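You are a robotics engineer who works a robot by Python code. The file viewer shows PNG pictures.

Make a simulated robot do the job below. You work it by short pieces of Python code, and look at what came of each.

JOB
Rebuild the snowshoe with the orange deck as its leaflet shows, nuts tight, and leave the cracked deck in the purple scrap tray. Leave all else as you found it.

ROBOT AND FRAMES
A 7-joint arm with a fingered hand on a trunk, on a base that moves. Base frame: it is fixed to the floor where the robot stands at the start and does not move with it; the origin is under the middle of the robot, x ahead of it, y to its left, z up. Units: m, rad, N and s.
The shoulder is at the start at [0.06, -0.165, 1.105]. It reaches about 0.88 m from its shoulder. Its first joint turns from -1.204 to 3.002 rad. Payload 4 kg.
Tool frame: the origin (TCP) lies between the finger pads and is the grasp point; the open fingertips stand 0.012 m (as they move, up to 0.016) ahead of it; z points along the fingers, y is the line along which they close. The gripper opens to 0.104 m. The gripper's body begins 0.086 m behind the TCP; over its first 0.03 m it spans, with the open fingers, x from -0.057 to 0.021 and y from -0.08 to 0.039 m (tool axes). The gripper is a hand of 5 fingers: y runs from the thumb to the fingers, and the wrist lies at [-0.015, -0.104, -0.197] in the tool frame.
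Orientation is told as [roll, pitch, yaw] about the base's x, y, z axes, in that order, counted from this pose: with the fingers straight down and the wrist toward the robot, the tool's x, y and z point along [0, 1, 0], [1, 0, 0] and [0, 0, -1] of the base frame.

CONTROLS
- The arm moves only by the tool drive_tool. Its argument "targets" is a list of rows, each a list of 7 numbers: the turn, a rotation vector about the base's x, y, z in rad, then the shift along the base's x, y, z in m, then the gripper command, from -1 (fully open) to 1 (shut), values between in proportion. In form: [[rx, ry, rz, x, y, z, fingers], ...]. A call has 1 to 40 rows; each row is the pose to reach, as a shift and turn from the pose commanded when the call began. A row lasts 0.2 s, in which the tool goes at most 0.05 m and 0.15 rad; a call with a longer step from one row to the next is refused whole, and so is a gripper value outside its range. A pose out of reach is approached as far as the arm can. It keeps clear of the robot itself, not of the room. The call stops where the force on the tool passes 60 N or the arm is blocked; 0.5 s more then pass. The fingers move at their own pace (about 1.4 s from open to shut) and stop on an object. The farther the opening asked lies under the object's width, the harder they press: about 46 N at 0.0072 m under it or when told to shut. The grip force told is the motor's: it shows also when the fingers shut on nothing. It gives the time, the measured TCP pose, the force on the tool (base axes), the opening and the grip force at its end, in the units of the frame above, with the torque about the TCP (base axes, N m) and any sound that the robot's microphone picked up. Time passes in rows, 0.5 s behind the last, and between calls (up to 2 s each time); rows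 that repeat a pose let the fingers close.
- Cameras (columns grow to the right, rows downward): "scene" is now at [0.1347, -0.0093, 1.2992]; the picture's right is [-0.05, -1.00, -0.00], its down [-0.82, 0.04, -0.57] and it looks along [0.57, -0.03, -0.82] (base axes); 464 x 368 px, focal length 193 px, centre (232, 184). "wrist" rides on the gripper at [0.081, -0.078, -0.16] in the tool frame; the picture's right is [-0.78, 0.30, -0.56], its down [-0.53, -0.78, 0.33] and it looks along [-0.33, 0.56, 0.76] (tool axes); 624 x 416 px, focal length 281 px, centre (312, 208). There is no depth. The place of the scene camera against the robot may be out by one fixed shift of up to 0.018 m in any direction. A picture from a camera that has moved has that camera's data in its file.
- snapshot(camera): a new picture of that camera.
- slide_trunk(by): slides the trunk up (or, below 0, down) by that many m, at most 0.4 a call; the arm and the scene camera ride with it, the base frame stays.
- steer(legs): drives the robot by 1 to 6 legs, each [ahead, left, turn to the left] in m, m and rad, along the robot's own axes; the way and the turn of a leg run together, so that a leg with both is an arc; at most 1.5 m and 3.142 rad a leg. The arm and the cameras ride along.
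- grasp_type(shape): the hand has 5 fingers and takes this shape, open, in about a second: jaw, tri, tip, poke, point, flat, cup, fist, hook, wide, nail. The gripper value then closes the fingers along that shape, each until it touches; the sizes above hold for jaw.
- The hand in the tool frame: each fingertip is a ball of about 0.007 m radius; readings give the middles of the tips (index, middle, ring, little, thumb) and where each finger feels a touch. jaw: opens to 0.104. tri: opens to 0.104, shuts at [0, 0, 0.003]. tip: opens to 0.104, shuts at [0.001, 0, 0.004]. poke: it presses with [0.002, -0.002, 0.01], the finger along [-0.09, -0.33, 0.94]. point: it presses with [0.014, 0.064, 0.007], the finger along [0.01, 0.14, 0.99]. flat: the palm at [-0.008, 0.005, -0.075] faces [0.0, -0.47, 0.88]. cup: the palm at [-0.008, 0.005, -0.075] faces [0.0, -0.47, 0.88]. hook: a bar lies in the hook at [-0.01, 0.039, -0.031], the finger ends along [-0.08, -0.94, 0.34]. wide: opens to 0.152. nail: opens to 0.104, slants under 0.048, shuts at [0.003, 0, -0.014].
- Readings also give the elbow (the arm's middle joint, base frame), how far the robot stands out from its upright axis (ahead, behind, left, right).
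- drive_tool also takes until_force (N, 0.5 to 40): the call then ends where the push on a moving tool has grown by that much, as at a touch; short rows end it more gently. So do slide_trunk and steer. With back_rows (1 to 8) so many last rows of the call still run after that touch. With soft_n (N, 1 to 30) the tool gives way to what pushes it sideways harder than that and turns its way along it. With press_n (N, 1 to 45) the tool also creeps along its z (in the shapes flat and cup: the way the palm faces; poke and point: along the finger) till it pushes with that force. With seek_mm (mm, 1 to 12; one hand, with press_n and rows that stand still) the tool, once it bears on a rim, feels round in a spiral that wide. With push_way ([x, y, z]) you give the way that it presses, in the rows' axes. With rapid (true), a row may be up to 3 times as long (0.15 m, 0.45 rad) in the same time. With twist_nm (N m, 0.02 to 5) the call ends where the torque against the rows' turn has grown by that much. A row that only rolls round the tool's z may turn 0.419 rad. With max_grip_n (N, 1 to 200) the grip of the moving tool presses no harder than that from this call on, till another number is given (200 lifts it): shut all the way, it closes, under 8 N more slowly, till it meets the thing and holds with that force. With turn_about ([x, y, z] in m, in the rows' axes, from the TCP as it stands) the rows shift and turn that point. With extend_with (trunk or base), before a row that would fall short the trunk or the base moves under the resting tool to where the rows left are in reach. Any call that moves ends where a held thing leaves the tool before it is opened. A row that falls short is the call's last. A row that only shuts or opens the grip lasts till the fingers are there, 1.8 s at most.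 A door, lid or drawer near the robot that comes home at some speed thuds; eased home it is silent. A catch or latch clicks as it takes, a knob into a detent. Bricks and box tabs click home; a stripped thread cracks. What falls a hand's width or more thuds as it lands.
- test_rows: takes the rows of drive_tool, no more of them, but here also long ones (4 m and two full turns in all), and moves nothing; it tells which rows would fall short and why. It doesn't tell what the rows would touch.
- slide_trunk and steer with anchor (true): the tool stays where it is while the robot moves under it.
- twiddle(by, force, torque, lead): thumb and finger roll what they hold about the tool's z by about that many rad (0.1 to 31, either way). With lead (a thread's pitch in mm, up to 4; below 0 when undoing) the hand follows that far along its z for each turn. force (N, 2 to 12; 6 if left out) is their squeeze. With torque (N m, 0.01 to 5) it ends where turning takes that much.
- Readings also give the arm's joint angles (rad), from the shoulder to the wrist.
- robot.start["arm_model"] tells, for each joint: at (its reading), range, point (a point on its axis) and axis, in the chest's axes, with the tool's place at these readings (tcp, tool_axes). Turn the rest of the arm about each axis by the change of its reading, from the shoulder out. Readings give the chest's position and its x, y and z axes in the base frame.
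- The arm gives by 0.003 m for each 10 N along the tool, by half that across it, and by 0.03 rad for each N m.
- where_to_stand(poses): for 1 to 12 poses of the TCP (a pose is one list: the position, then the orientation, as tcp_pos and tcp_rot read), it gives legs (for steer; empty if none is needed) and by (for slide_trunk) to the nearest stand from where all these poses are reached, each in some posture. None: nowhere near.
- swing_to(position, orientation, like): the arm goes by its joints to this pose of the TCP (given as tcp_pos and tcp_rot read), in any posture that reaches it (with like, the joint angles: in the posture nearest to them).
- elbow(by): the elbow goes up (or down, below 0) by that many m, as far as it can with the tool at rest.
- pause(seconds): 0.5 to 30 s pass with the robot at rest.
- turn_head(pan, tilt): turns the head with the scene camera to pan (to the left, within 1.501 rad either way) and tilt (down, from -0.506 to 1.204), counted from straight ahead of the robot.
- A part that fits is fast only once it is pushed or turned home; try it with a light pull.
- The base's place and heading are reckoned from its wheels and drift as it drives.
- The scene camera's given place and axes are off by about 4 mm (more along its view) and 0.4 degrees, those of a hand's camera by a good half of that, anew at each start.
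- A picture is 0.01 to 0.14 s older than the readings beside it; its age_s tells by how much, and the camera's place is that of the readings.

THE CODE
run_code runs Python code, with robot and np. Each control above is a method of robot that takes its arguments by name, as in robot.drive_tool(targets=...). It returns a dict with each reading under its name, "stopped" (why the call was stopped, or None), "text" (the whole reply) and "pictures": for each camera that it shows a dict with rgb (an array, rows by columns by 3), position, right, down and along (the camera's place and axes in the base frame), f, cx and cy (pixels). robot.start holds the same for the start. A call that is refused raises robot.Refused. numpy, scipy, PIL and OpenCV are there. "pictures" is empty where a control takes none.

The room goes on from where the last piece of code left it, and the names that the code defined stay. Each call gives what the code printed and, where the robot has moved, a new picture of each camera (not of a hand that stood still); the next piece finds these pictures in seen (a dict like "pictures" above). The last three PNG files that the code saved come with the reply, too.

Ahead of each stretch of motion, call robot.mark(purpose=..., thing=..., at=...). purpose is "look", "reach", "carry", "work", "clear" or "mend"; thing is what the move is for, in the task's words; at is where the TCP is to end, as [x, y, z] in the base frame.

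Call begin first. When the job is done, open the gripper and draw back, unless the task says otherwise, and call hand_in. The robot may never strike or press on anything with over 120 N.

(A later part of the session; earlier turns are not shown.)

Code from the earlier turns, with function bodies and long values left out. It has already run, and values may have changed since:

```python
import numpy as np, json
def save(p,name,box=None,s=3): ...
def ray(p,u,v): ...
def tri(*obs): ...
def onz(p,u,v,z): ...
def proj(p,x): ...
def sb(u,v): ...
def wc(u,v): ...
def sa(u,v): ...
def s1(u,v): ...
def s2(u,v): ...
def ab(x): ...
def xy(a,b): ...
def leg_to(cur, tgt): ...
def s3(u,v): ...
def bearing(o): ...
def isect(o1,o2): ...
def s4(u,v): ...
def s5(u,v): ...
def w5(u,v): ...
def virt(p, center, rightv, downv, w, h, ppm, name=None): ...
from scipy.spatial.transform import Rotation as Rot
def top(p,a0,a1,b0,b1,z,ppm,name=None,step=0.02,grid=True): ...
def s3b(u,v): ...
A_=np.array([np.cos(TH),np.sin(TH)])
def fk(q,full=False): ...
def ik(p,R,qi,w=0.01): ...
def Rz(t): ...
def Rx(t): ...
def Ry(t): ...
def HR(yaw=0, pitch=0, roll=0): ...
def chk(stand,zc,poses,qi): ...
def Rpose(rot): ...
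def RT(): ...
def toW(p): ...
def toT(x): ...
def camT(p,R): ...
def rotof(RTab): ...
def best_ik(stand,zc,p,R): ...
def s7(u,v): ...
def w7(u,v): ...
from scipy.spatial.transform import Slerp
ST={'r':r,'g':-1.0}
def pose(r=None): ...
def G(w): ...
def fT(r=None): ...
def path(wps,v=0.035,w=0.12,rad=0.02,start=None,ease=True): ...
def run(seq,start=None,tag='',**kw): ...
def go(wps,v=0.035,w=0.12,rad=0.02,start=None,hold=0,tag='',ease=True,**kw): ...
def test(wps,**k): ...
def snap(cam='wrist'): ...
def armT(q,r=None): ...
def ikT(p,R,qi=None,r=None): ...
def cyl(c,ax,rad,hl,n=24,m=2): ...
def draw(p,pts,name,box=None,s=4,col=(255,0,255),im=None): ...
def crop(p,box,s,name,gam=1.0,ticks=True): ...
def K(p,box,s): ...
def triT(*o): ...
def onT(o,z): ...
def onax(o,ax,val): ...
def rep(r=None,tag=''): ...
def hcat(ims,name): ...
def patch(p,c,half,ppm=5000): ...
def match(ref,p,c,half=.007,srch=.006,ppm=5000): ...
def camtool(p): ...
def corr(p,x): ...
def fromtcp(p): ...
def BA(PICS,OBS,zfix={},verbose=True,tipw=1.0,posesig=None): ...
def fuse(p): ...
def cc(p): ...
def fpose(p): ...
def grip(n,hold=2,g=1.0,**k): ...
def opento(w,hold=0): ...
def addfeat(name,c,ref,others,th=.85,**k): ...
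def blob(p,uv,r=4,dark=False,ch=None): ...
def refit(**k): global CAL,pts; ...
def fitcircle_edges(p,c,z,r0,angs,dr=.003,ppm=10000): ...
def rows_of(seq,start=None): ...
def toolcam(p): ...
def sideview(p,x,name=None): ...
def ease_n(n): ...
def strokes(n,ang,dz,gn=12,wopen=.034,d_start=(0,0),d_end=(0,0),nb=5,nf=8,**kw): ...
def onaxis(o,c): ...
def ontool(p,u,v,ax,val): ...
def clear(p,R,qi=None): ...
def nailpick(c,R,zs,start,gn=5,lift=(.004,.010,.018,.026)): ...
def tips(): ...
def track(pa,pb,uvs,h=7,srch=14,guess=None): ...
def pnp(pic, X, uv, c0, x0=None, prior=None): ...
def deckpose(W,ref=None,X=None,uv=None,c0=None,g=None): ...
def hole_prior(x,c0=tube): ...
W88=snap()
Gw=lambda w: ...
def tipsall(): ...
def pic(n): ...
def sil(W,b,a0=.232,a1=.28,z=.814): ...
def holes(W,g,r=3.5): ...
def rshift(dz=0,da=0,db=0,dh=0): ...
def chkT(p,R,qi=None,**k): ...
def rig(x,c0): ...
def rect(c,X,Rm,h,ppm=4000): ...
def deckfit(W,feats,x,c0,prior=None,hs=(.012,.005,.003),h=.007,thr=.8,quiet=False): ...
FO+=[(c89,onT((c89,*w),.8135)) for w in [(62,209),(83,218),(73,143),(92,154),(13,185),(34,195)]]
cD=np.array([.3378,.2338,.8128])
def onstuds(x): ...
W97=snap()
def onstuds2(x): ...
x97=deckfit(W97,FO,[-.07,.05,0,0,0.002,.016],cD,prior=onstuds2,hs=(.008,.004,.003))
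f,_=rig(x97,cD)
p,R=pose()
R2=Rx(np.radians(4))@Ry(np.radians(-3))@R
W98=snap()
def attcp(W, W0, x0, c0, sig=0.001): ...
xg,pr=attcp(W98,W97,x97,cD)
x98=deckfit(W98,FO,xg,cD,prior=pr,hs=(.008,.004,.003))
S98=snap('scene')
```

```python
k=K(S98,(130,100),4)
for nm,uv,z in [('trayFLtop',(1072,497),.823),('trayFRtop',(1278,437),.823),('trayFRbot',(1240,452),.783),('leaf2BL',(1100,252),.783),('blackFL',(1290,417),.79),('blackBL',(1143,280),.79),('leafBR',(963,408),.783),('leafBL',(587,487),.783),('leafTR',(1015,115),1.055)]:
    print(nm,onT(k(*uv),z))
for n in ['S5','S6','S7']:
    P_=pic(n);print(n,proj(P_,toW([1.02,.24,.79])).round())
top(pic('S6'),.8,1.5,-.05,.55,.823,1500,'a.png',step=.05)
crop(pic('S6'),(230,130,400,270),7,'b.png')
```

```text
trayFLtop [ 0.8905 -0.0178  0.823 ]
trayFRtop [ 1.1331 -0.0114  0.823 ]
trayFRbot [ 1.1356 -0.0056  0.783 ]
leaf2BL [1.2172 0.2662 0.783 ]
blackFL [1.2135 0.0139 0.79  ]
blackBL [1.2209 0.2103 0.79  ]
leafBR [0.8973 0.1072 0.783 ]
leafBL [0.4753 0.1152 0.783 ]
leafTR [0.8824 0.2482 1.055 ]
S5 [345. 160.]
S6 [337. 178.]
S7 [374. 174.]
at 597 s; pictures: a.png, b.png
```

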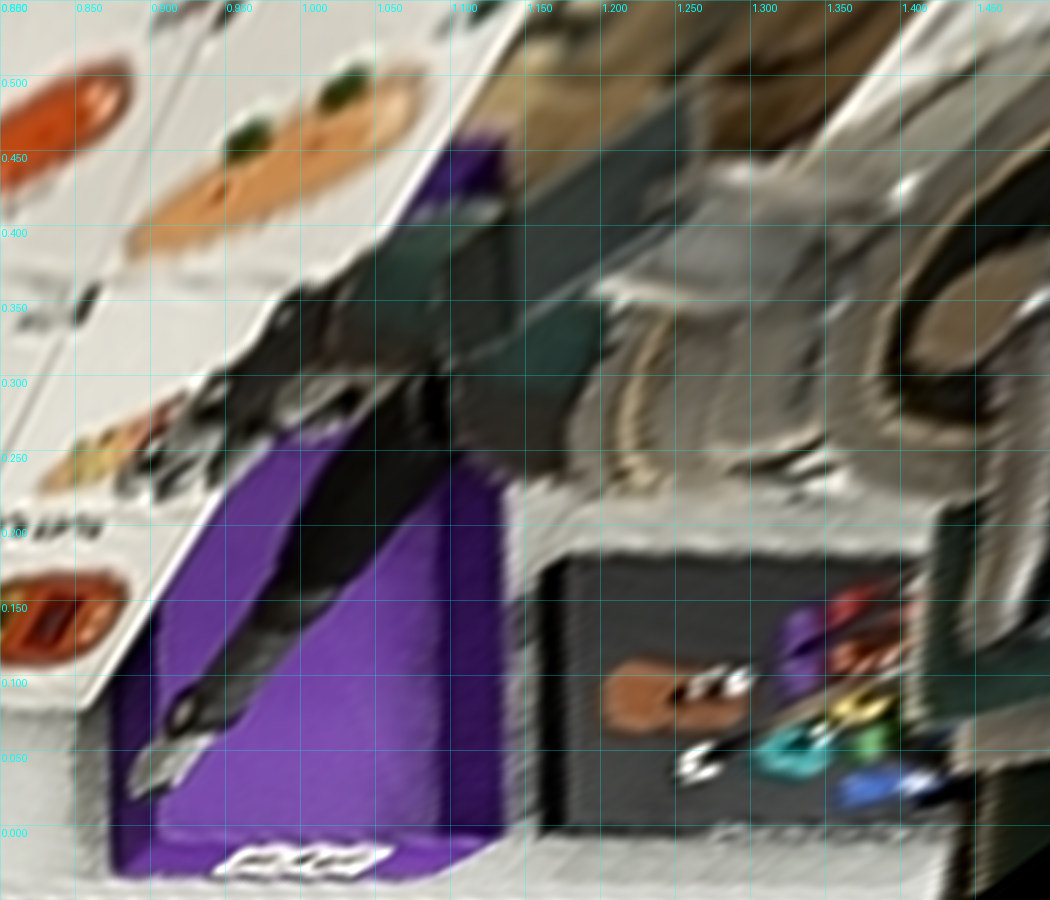

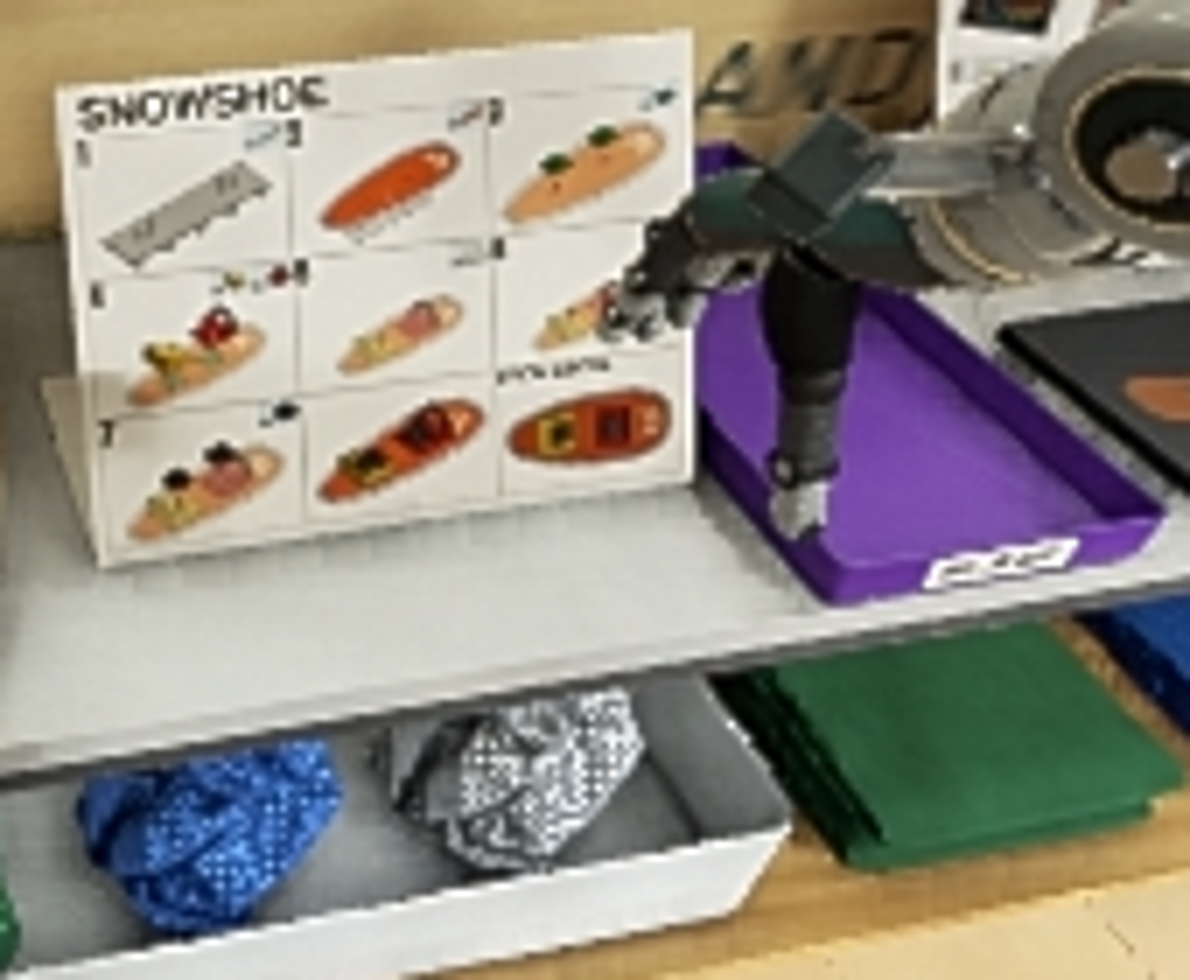

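```python
p,R=pose();Rcar=Ry(np.radians(5))@R
wps=[([.268,.238,.93],R,None),([.275,.13,1.09],Rcar,None),([.28,.115,1.135],Rcar,None)]
test(wps,v=.03,w=.08)
qi=None
for w_ in wps:
    c_=chkT(w_[0],w_[1],qi);qi=c_['q'];print(c_)
Rt_=Ry(np.radians(48))@R
for p_,R_ in [([.995,.245,1.0],Rt_),([.995,.245,.92],Rt_),([.945,.245,.81],Rt_)]:
    c_=chkT(p_,R_,qi,da=.70);qi=c_['q'];print(c_)
print(ST['r']['robot x, y, heading'])
```

```text
every row is in reach
fingertips at the last pose, as now bent (base frame): [[0.66, -0.206, 1.128], [0.657, -0.189, 1.128], [0.605, -0.189, 1.177], [0.598, -0.178, 1.182], [0.664, -0.197, 1.14]]
{'err': 0.0, 'q': [1.53, 0.17, -2.0, 1.25, 1.4, -1.46, -0.5], 'elbow': [0.396, 0.075, 1.25], 'wrist': [0.148, 0.23, 1.119]}
{'err': 0.0, 'q': [1.84, 0.42, -1.84, 1.86, 1.61, -1.65, -0.24], 'elbow': [0.477, 0.048, 1.353], 'wrist': [0.172, 0.122, 1.288]}
{'err': 0.0, 'q': [1.92, 0.45, -1.78, 1.9, 1.7, -1.71, -0.24], 'elbow': [0.487, 0.037, 1.377], 'wrist': [0.177, 0.107, 1.333]}
{'err': 0.0, 'q': [1.5, 0.74, -1.63, 1.54, 1.77, -1.08, -0.88], 'elbow': [1.271, 0.004, 1.254], 'wrist': [1.055, 0.237, 1.215]}
{'err': 0.0, 'q': [1.37, 0.7, -1.67, 1.46, 1.72, -0.95, -0.94], 'elbow': [1.261, 0.006, 1.218], 'wrist': [1.055, 0.237, 1.135]}
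{'err': 0.0, 'q': [1.19, 0.5, -1.72, 1.24, 1.66, -0.79, -0.97], 'elbow': [1.204, 0.023, 1.158], 'wrist': [1.005, 0.237, 1.025]}
[0.6472, -0.6468, 1.732]
at 597 s; pictures: scene, wrist
```

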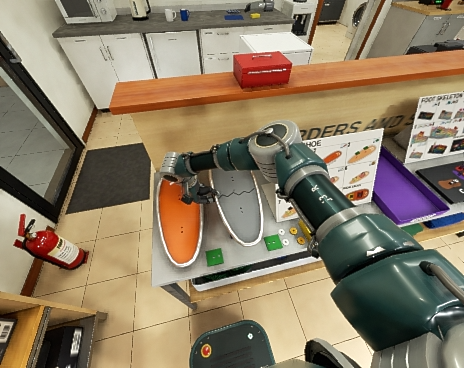

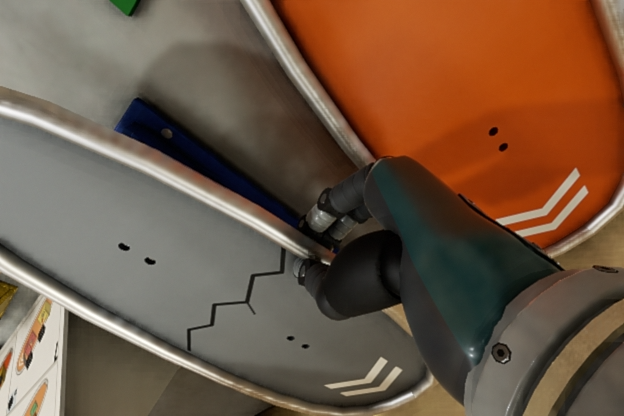

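```python
r=go(wps,v=.025,w=.08,rad=.03,hold=1);tipsall()
W99=snap();S99=snap('scene')
xg,pr=attcp(W99,W98,x98,cD);x99=deckfit(W99,FO,xg,cD,prior=pr,hs=(.008,.004,.003))
f,_=rig(x99,cD);print(f([[.338,.025,.809],[.338,.465,.809],[.432,.3,.809]]).round(3))
crop(S99,(0,0,464,368),2.6,'b.png');crop(W99,(0,0,624,416),2,'a.png',gam=.8)
```

```text
p [0.2815 0.1137 1.1334] ypr [ 89.1 -54.9  -7. ] F [ 0.5 -1.  -3.3] M [-0.01  0.23  0.  ] w 0.0064 gf 45.5 q [1.9, 0.45, -1.77, 1.9, 1.7, -1.72, -0.22] {'touch': [[0.0079, 0.0023, 0.0008], [-0.0089, 0.0033, 0.0001], None, None, [0.0008, -0.0044, -0.0037]]}
   tool [[0.0086, 0.0059, 0.002], [-0.009, 0.0067, 0.003], [-0.0253, -0.004, -0.0662], [-0.0003, -0.0053, 0.0004]]
   table [[0.2804, 0.1055, 1.1268], [0.2793, 0.1231, 1.1268], [0.2278, 0.1316, 1.1762], [0.2848, 0.114, 1.1375]]
deck rot [ 2.98 11.57 -1.98] shift [ 0.0156 -0.1289  0.3058] res 0.3 n 12
[[ 0.345 -0.103  1.105]
 [ 0.362  0.336  1.126]
 [ 0.447  0.168  1.099]]
at 600 s; pictures: scene, wrist, b.png, a.png
```

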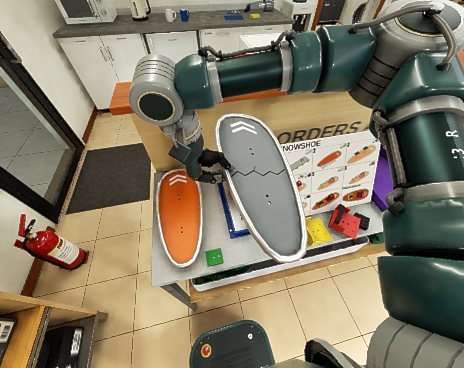

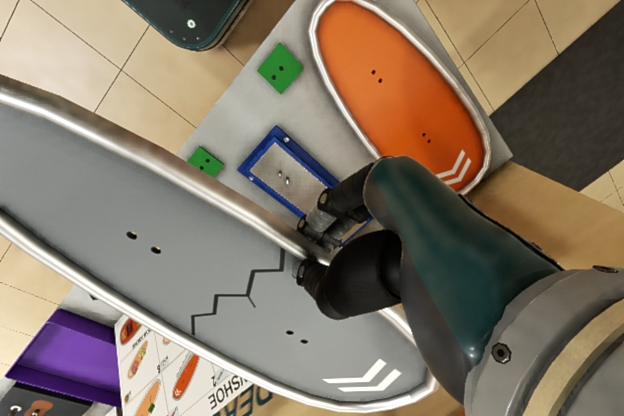

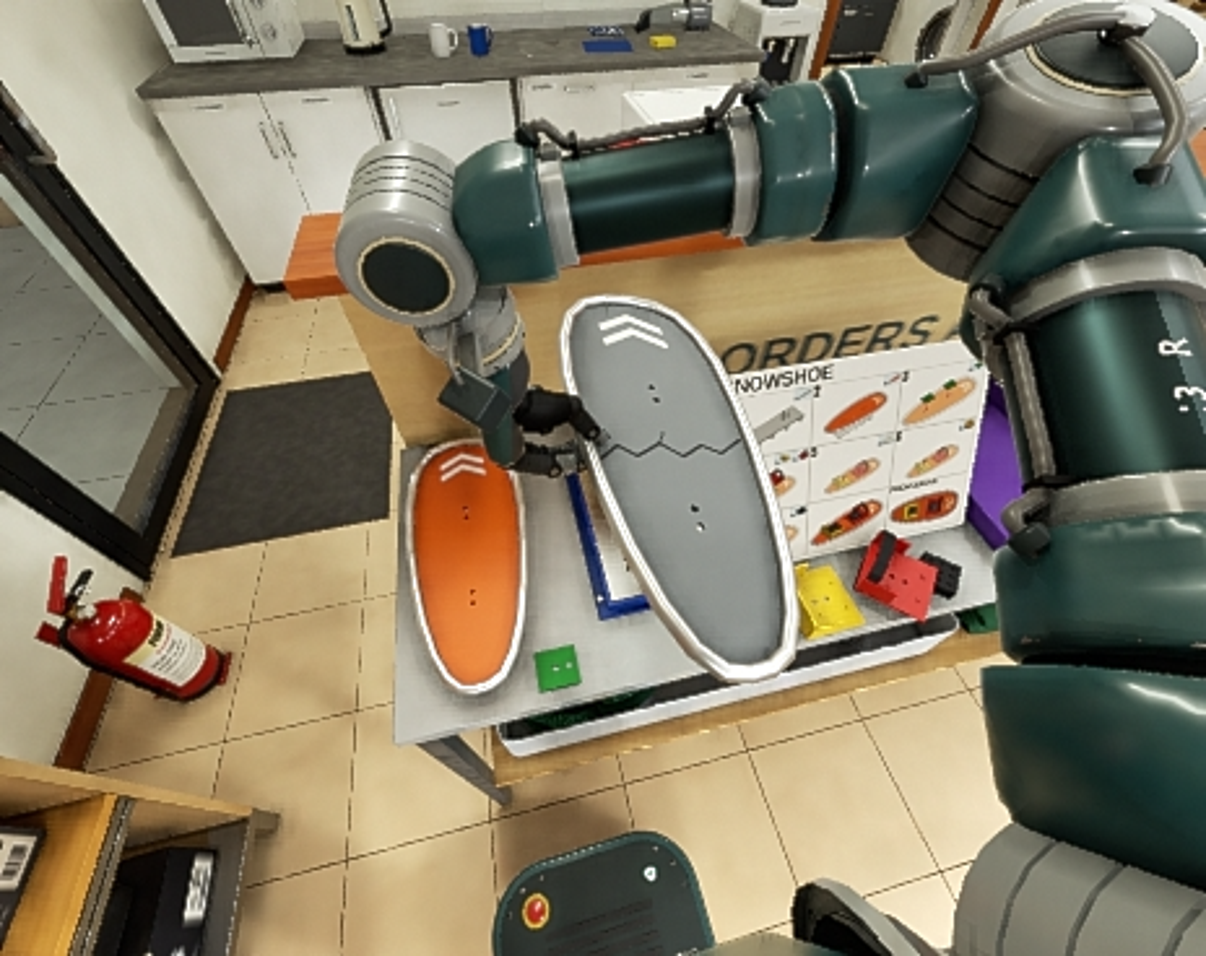

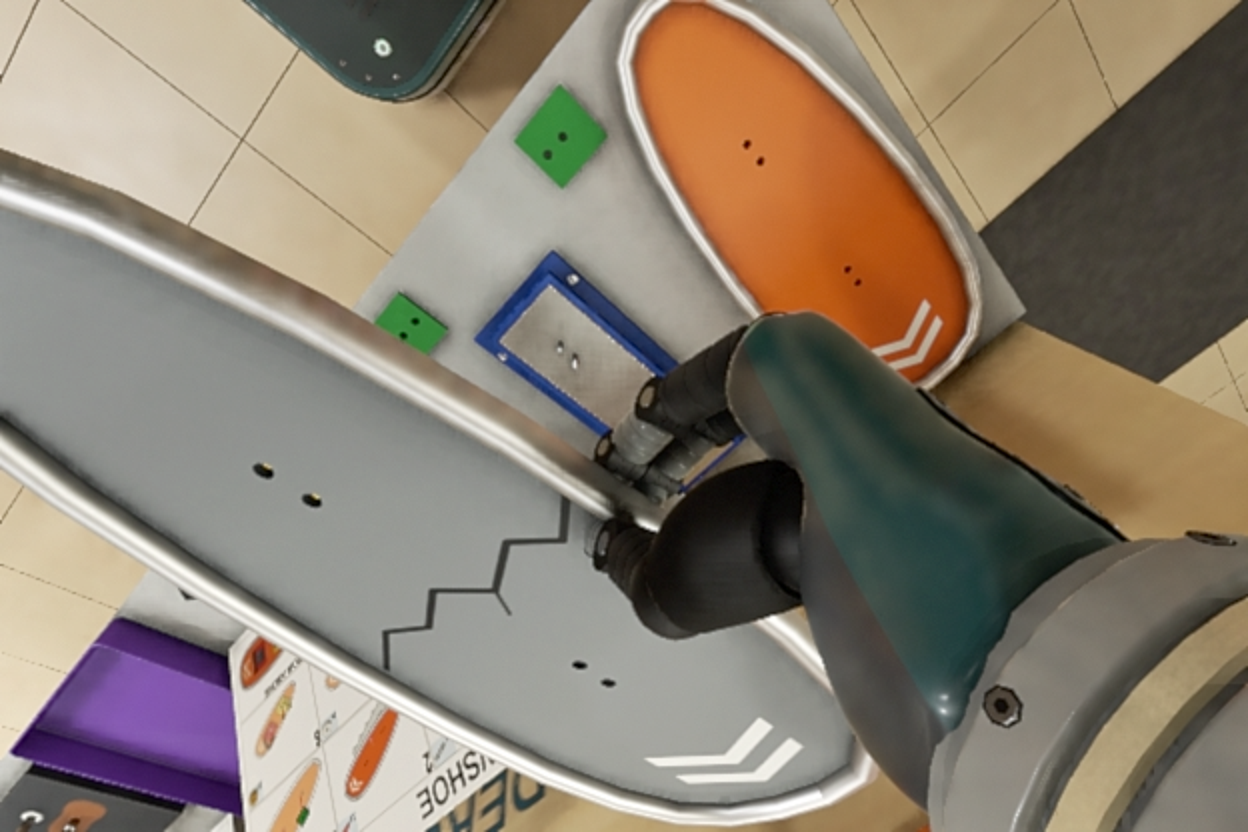

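```python
p,R=pose()
r=go([(p+[0,-.005,.012],Ry(np.radians(-8))@R,None)],v=.01,w=.05)
cur=ST['r']['robot x, y, heading'];BASE0=list(cur)
tg_=np.array(cur[:2])+0.70*A_
leg=leg_to(cur,[tg_[0],tg_[1],cur[2]]);print(leg)
r=robot.steer(legs=[leg]);ST['r']=r;rep();print(r['robot x, y, heading'])
W100=snap();S100=snap('scene')
xg,pr=attcp(W100,W99,x99,cD);x100=deckfit(W100,FO,xg,cD,prior=pr,hs=(.012,.004,.003))
crop(S100,(0,0,464,368),2.6,'b.png');crop(W100,(0,0,624,416),2,'a.png',gam=.8)
```

```text
p [0.2804 0.1096 1.1467] ypr [ 88.9 -63.1  -7. ] F [-0.6  0.4 -3.5] M [-0.04  0.24  0.01] w 0.0063 gf 44.8 q [1.98, 0.35, -1.86, 1.87, 1.75, -1.77, -0.22] {'touch': [[0.0088, 0.0032, 0.0012], [-0.0078, 0.0028, 0.0001], None, None, [-0.0014, -0.0052, -0.0041]]}
[-0.003642554804540204, -0.699990522646197, 0.0]
 p [0.9828 0.1106 1.1469] ypr [ 88.7 -63.   -7. ] F [-0.5 -0.4 -2.8] M [0.   0.22 0.01] w 0.0063 gf 45.0 q [1.98, 0.34, -1.86, 1.86, 1.75, -1.77, -0.21] {'touch': [[0.0083, 0.0028, 0.0013], [-0.0092, 0.0038, 0.0007], None, None, [-0.0008, -0.0051, -0.0037]]}
[1.338, -0.5348, 1.732]
deck rot [ 2.44  3.76 -1.68] shift [ 0.7182 -0.1325  0.3289] res 0.25 n 12
at 606 s; pictures: scene, wrist, b.png, a.png
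```

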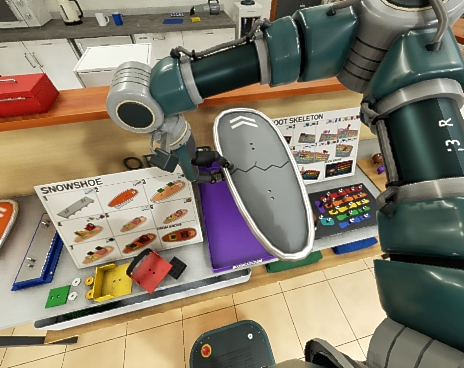

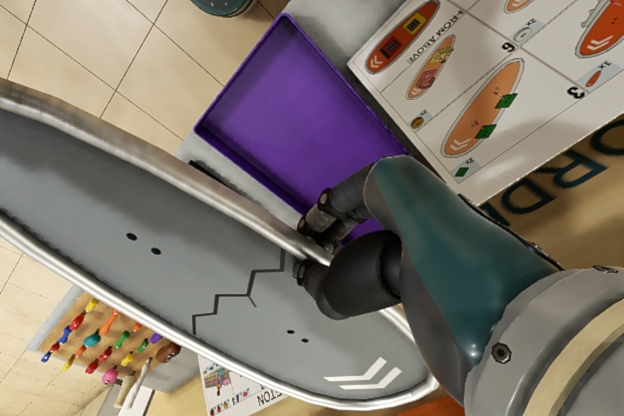

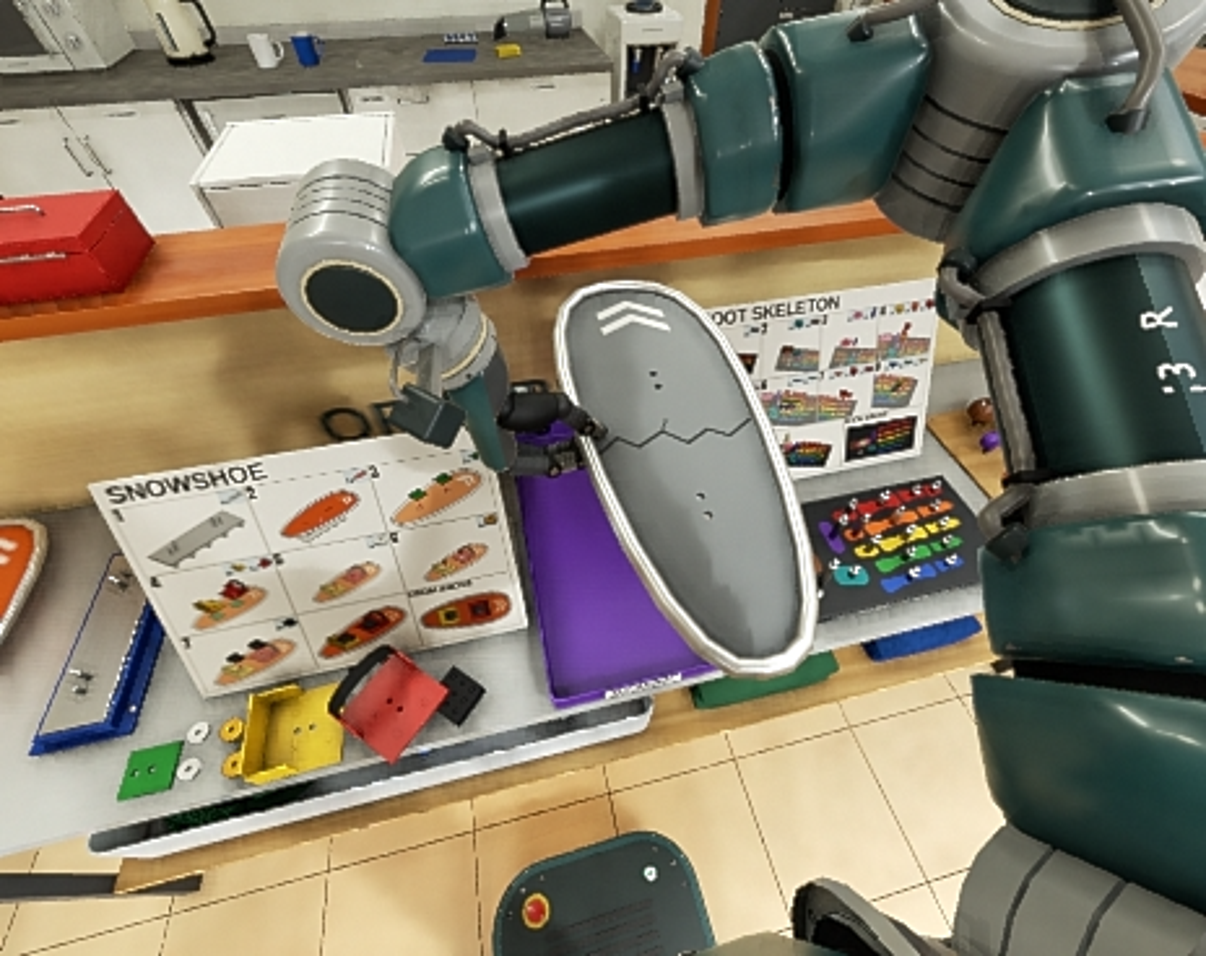

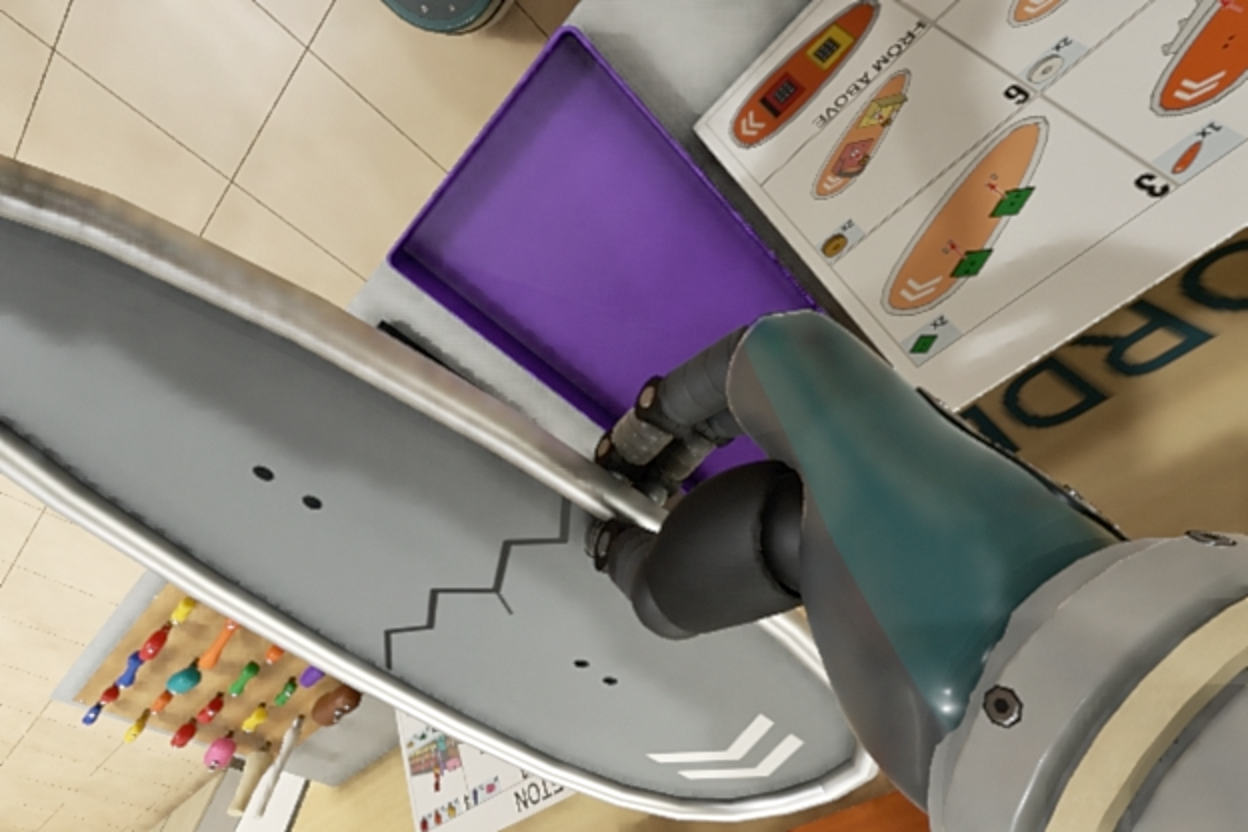

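```python
c=cc(W100);kw=K(c,(0,0),2);ks=K(S100,(0,0),2.6)
print('FL top',triT(kw(567,26),ks(553,697)))
print('leaf BR',triT(kw(694,130),ks(527,628)),onT(kw(694,130),.785),'TR',onT(kw(957,412),1.055))
for z in (.81,.82):
    print(z,[onT(kw(*w),z).tolist() for w in [(567,25),(385,262),(815,303),(610,433),(688,490)]])
print('floor',[onT(kw(*w),.786).tolist() for w in [(575,62),(408,255)]])
top(c,.86,1.18,-.03,.40,.815,2200,'a.png',step=.02)
top(S100,.82,1.18,-.03,.55,.815,1700,'b.png',step=.02)
```

```text
FL top (array([ 0.9016, -0.0039,  0.8172]), [0.001, 0.001])
leaf BR (array([0.8823, 0.1187, 0.7552]), [0.0013, 0.0013]) [0.8834 0.113  0.785 ] TR [0.8758 0.2529 1.055 ]
0.81 [[0.9005, -0.0048, 0.81], [1.1354, -0.0081, 0.81], [0.902, 0.295, 0.81], [1.138, 0.2587, 0.81], [1.1369, 0.3801, 0.81]]
0.82 [[0.9, -0.0044, 0.82], [1.13, -0.0077, 0.82], [0.9016, 0.289, 0.82], [1.1327, 0.2536, 0.82], [1.1315, 0.3724, 0.82]]
floor [[0.9146, 0.0136, 0.786], [1.1286, 0.0023, 0.786]]
at 606 s; pictures: a.png, b.png
```

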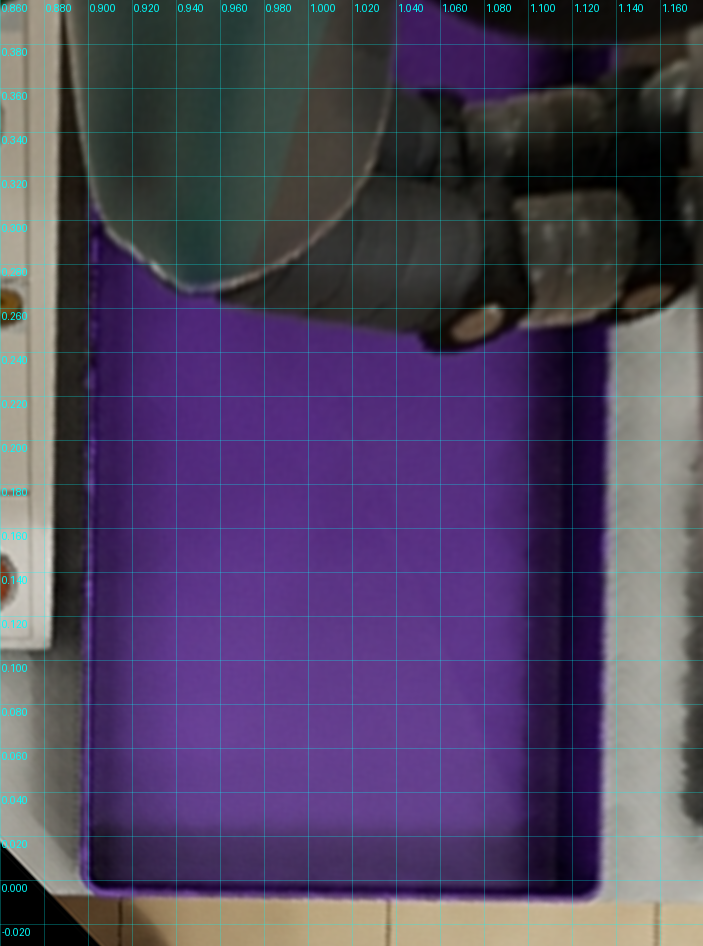

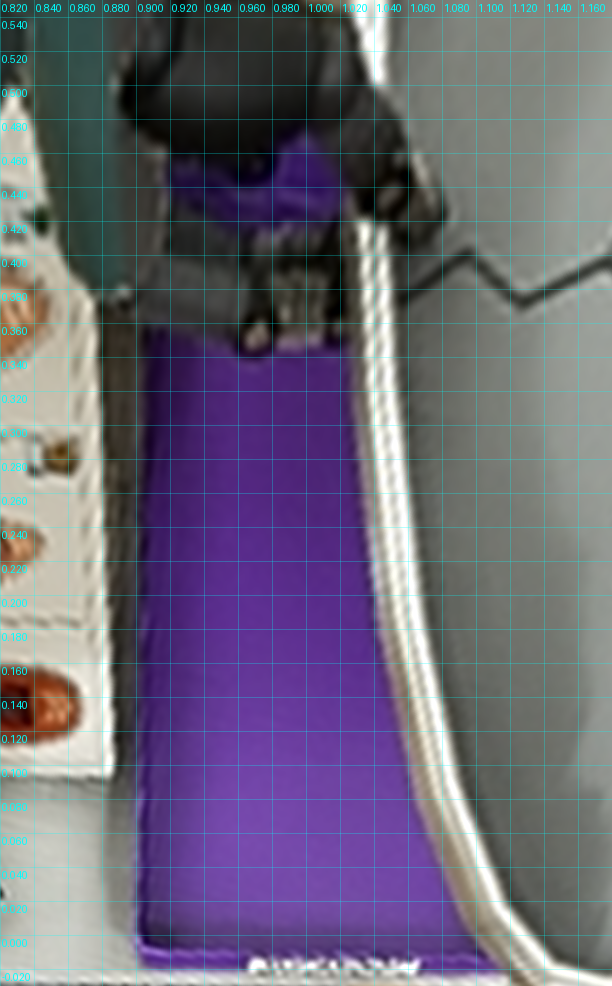

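```python
c88=cc(W88);print('stand',[onT((c88,*w),.786).tolist() for w in [(270,145.5),(302.5,107),(347.5,25)]])
def hand_for(Xm,Xw,Rdeck,x,W,c0):
    # hand pose that puts model point Xm at Xw with deck rotation Rdeck, given deck pose x in picture W
    p,R=fpose(W);f,Rm=rig(x,c0);D=Rdeck@Rm.T
    return np.array(Xw)+D@(p-f(Xm)),D@R
XR=np.array([.4255,.33,.8155])
pL,RL=hand_for(XR,[1.114,.322,.823],Ry(np.radians(45)),x100,W100,cD);print(pL)
p,R=pose();sl=Slerp([0,1],Rot.from_matrix([R,RL]))
wps=[([1.0,.125,1.10],sl(.35).as_matrix(),None),([1.005,pL[1]-.01,1.02],sl(.93).as_matrix(),None),(pL,RL,None)]
test(wps,v=.025,w=.08)
r=go(wps,v=.025,w=.08,rad=.03,hold=1);tipsall()
W101=snap();S101=snap('scene')
xg,pr=attcp(W101,W100,x100,cD);x101=deckfit(W101,FO,xg,cD,prior=pr,hs=(.012,.004,.003))
f,_=rig(x101,cD);print(f([[.3365,.0235,.8155],[.34,.466,.8155],XR,[.2552,.2445,.8155]]).round(4))
crop(S101,(120,60,400,300),4,'b.png');crop(W101,(0,0,624,416),2,'a.png',gam=.8)
```

```text
stand [[0.4677, 0.3086, 0.786], [0.5513, 0.2968, 0.786], [0.8003, 0.2936, 0.786]]
[0.99810156 0.23317338 0.93539333]
every row is in reach
fingertips at the last pose, as now bent (base frame): [[1.348, 0.022, 0.931], [1.343, 0.038, 0.932], [1.326, 0.045, 1.0], [1.322, 0.056, 1.006], [1.356, 0.033, 0.938]]
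 p [0.9976 0.2332 0.9352] ypr [ 92.6 -22.1  -5.2] F [-0.   0.5 -2.1] M [-0.04  0.16 -0.01] w 0.0062 gf 45.3 q [1.48, 0.63, -1.79, 1.51, 1.64, -1.06, -0.81] {'touch': [[0.0085, 0.0024, 0.0005], [-0.009, 0.0038, 0.0012], None, None, [-0.0007, -0.0042, -0.0025]]}
   tool [[0.0086, 0.0059, 0.002], [-0.009, 0.0067, 0.003], [-0.0253, -0.004, -0.0662], [-0.0008, -0.0055, 0.0001]]
   table [[0.9935, 0.2247, 0.9304], [0.9917, 0.2422, 0.9307], [0.9748, 0.2514, 0.9999], [1.0026, 0.2343, 0.9372]]
deck rot [-0.65 44.57 -1.01] shift [ 0.7118 -0.0085  0.0699] res 0.2 n 12
[[1.0481 0.0151 0.889 ]
 [1.0558 0.4574 0.8791]
 [1.1151 0.3197 0.8214]
 [0.9928 0.2377 0.9423]]
at 610 s; pictures: scene, wrist, b.png, a.png
```

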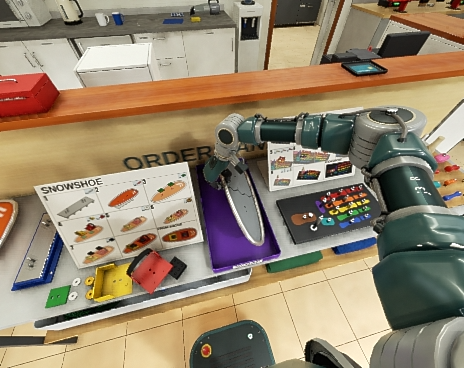

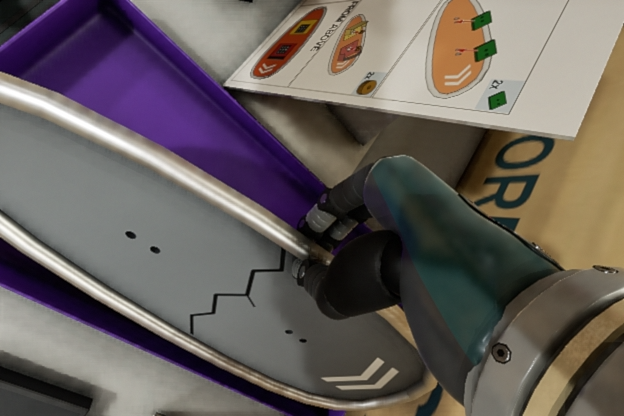

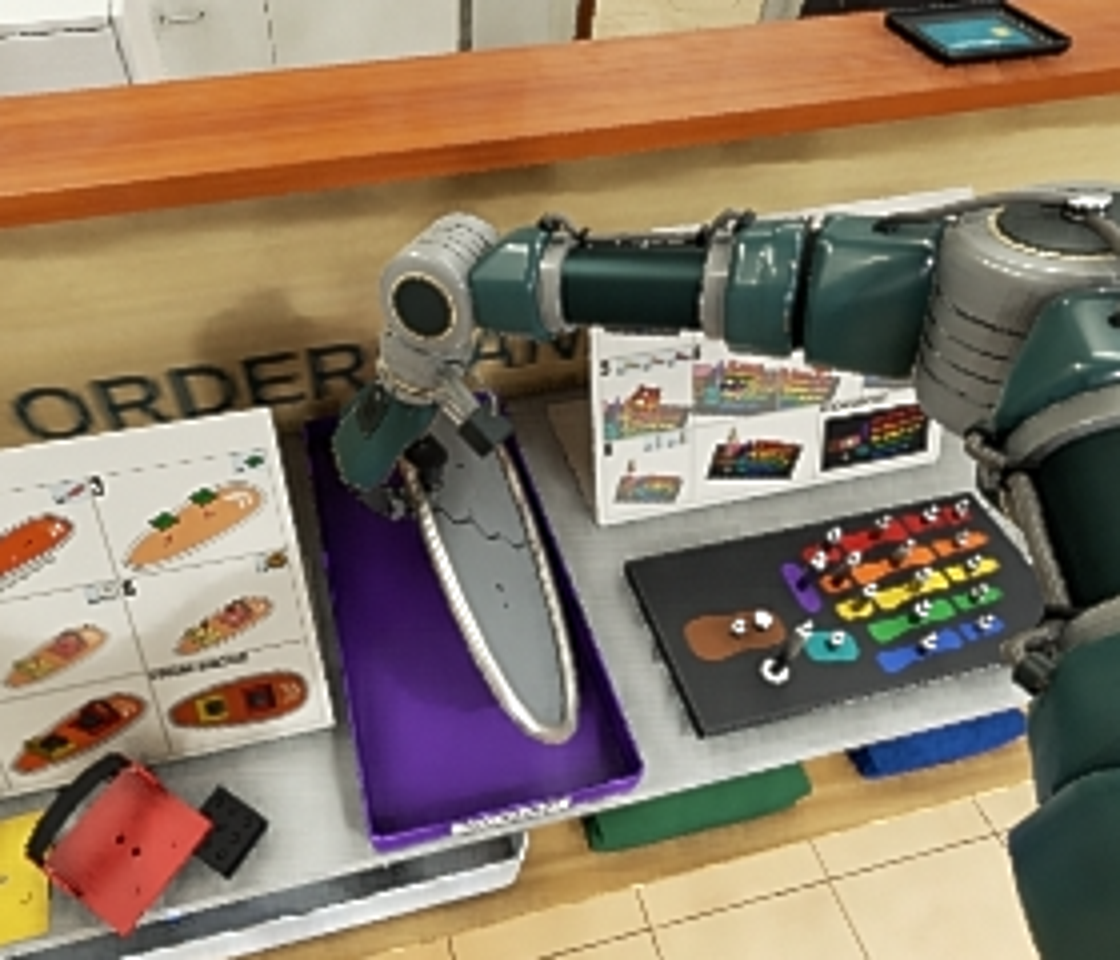

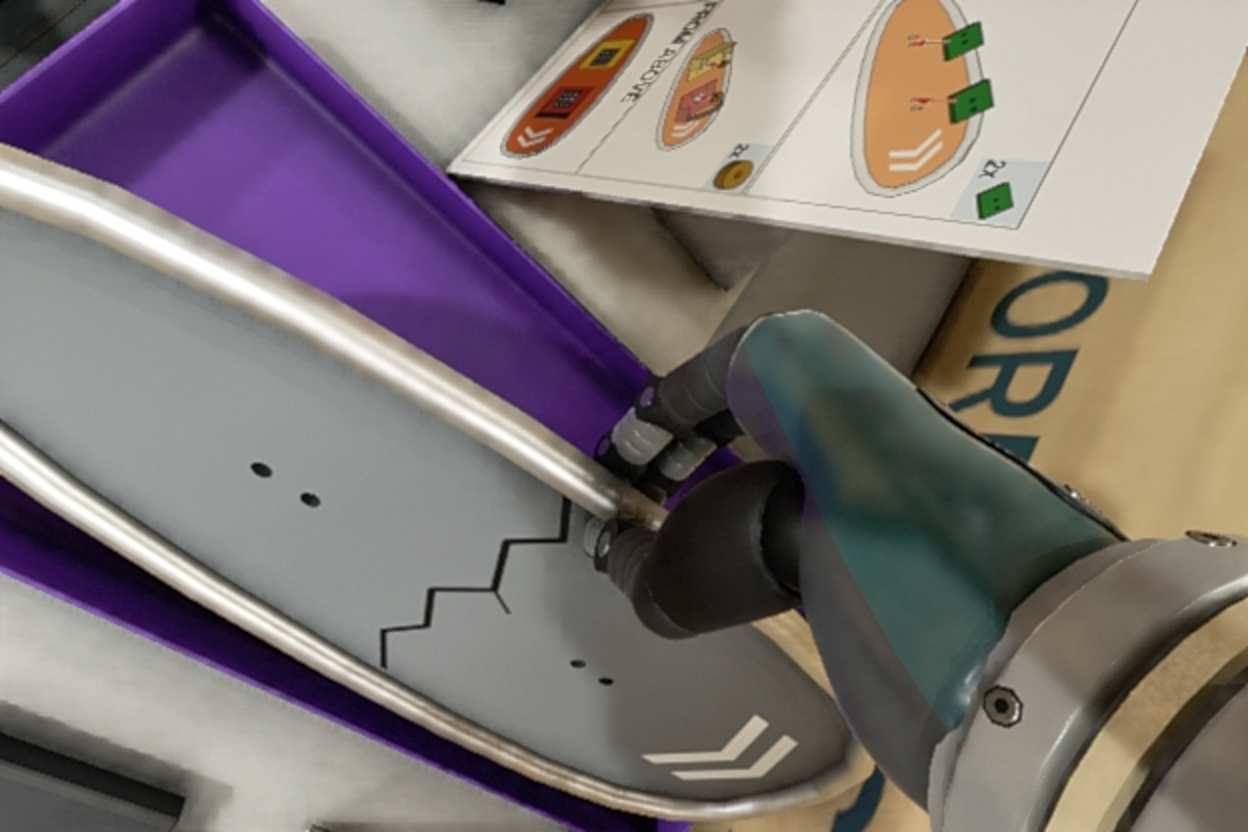

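```python
ks=K(S101,(120,60),4);kw=K(cc(W101),(0,0),2)
print([onT(ks(*w),.82).tolist() for w in [(303,424),(488,393),(372,837),(643,770)]])
print([onT(kw(*w),.82).tolist() for w in [(690,822),(0,572),(640,830),(0,92),(130,0),(250,0),(650,372),(740,450)]])
print(triT(kw(690,823),ks(488,393)))
```

```text
[[0.9074, 0.4601, 0.82], [1.1308, 0.4569, 0.82], [0.9021, -0.0077, 0.82], [1.1338, -0.0108, 0.82]]
[[1.1086, 0.4616, 0.82], [1.133, 0.0938, 0.82], [1.1243, 0.4277, 0.82], [0.9924, -0.0086, 0.82], [0.9347, -0.0061, 0.82], [0.9008, 0.0173, 0.82], [0.902, 0.2643, 0.82], [0.8996, 0.3481, 0.82]]
(array([1.0959, 0.3811, 0.8947]), [0.0105, 0.0105])
at 610 s; pictures: none, as the robot has not moved
```

```python
p,R=pose()
r=go([(p+[-.002,-.008,-.008],R,None),(p+[-.002,-.008,-.034],R,None)],v=.005,rad=.002,until_force=1.8)
p,R=pose();W102=snap()
xg,pr=attcp(W102,W101,x101,cD);x102=deckfit(W102,FO,xg,cD,prior=pr,hs=(.008,.004,.003))
f,_=rig(x102,cD);print(f([[.3365,.0235,.8155],[.34,.466,.8155],XR,[.2552,.2445,.8155]]).round(4))
```

```text
p [0.9957 0.2239 0.9024] ypr [ 92.5 -21.9  -5.2] F [ 0.1  0.5 -2.4] M [-0.01  0.11 -0.01] w 0.0062 gf 44.8 q [1.44, 0.62, -1.82, 1.51, 1.61, -0.99, -0.8] {'touch': [[0.008, 0.0028, 0.0009], [-0.0096, 0.0035, 0.0006], None, None, [-0.0012, -0.0034, -0.0038]]}
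deck rot [-0.23 44.24 -0.78] shift [ 0.7106 -0.0175  0.0384] res 0.23 n 12
[[1.0471 0.006  0.8558]
 [1.0543 0.4485 0.8496]
 [1.1141 0.3113 0.7911]
 [0.9912 0.2281 0.9106]]
at 612 s; pictures: scene, wrist
```

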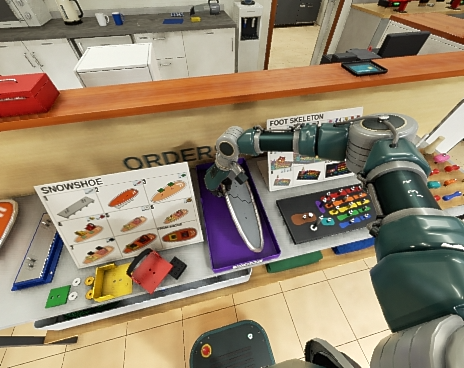

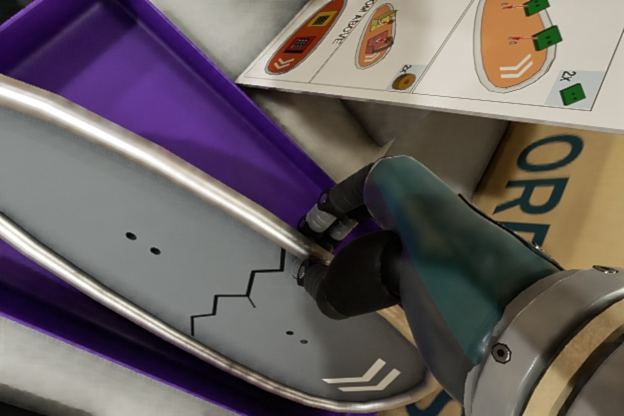

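```python
p,R=pose();piv=np.array([1.114,p[1]+.001,.790])
wps=[]
for ang,rad_,dp in [(38,.1628,-2),(31,.1632,-4),(24,.164,-5),(17,.165,-4.5),(12,.166,-3.5)]:
    wps.append((piv+rad_*np.array([-np.cos(np.radians(ang)),0,np.sin(np.radians(ang))]),Rx(np.radians(-1*(43-ang)/31))@Ry(np.radians(dp))@R,1.))
r=go(wps,v=.005,w=.03,rad=.004,until_force=8,max_grip_n=25,hold=1);tipsall()
W103=snap();S103=snap('scene')
crop(S103,(160,100,340,290),5,'b.png');crop(W103,(0,0,624,416),2,'a.png',gam=.8)
```

```text
p [0.9521 0.2268 0.8243] ypr [ 92.9 -27.2  -4.3] F [ 1.2 -1.1  5. ] M [ 0.12 -0.99 -0.05] w 0.0064 gf 24.3 q [1.32, 0.4, -1.89, 1.3, 1.52, -0.95, -0.74] {'touch': [[0.0107, 0.0123, -0.0022], [-0.0082, 0.0088, 0.0008], None, None, [0.0004, -0.0095, 0.009]]}
   tool [[0.0113, 0.0124, 0.004], [-0.0081, 0.0101, 0.0057], [-0.0253, -0.004, -0.0662], [-0.0013, -0.0067, 0.0015]]
   table [[0.9439, 0.2154, 0.8143], [0.945, 0.235, 0.8152], [0.9236, 0.2457, 0.8865], [0.9586, 0.2286, 0.8261]]
at 617 s; pictures: scene, wrist, b.png, a.png
```

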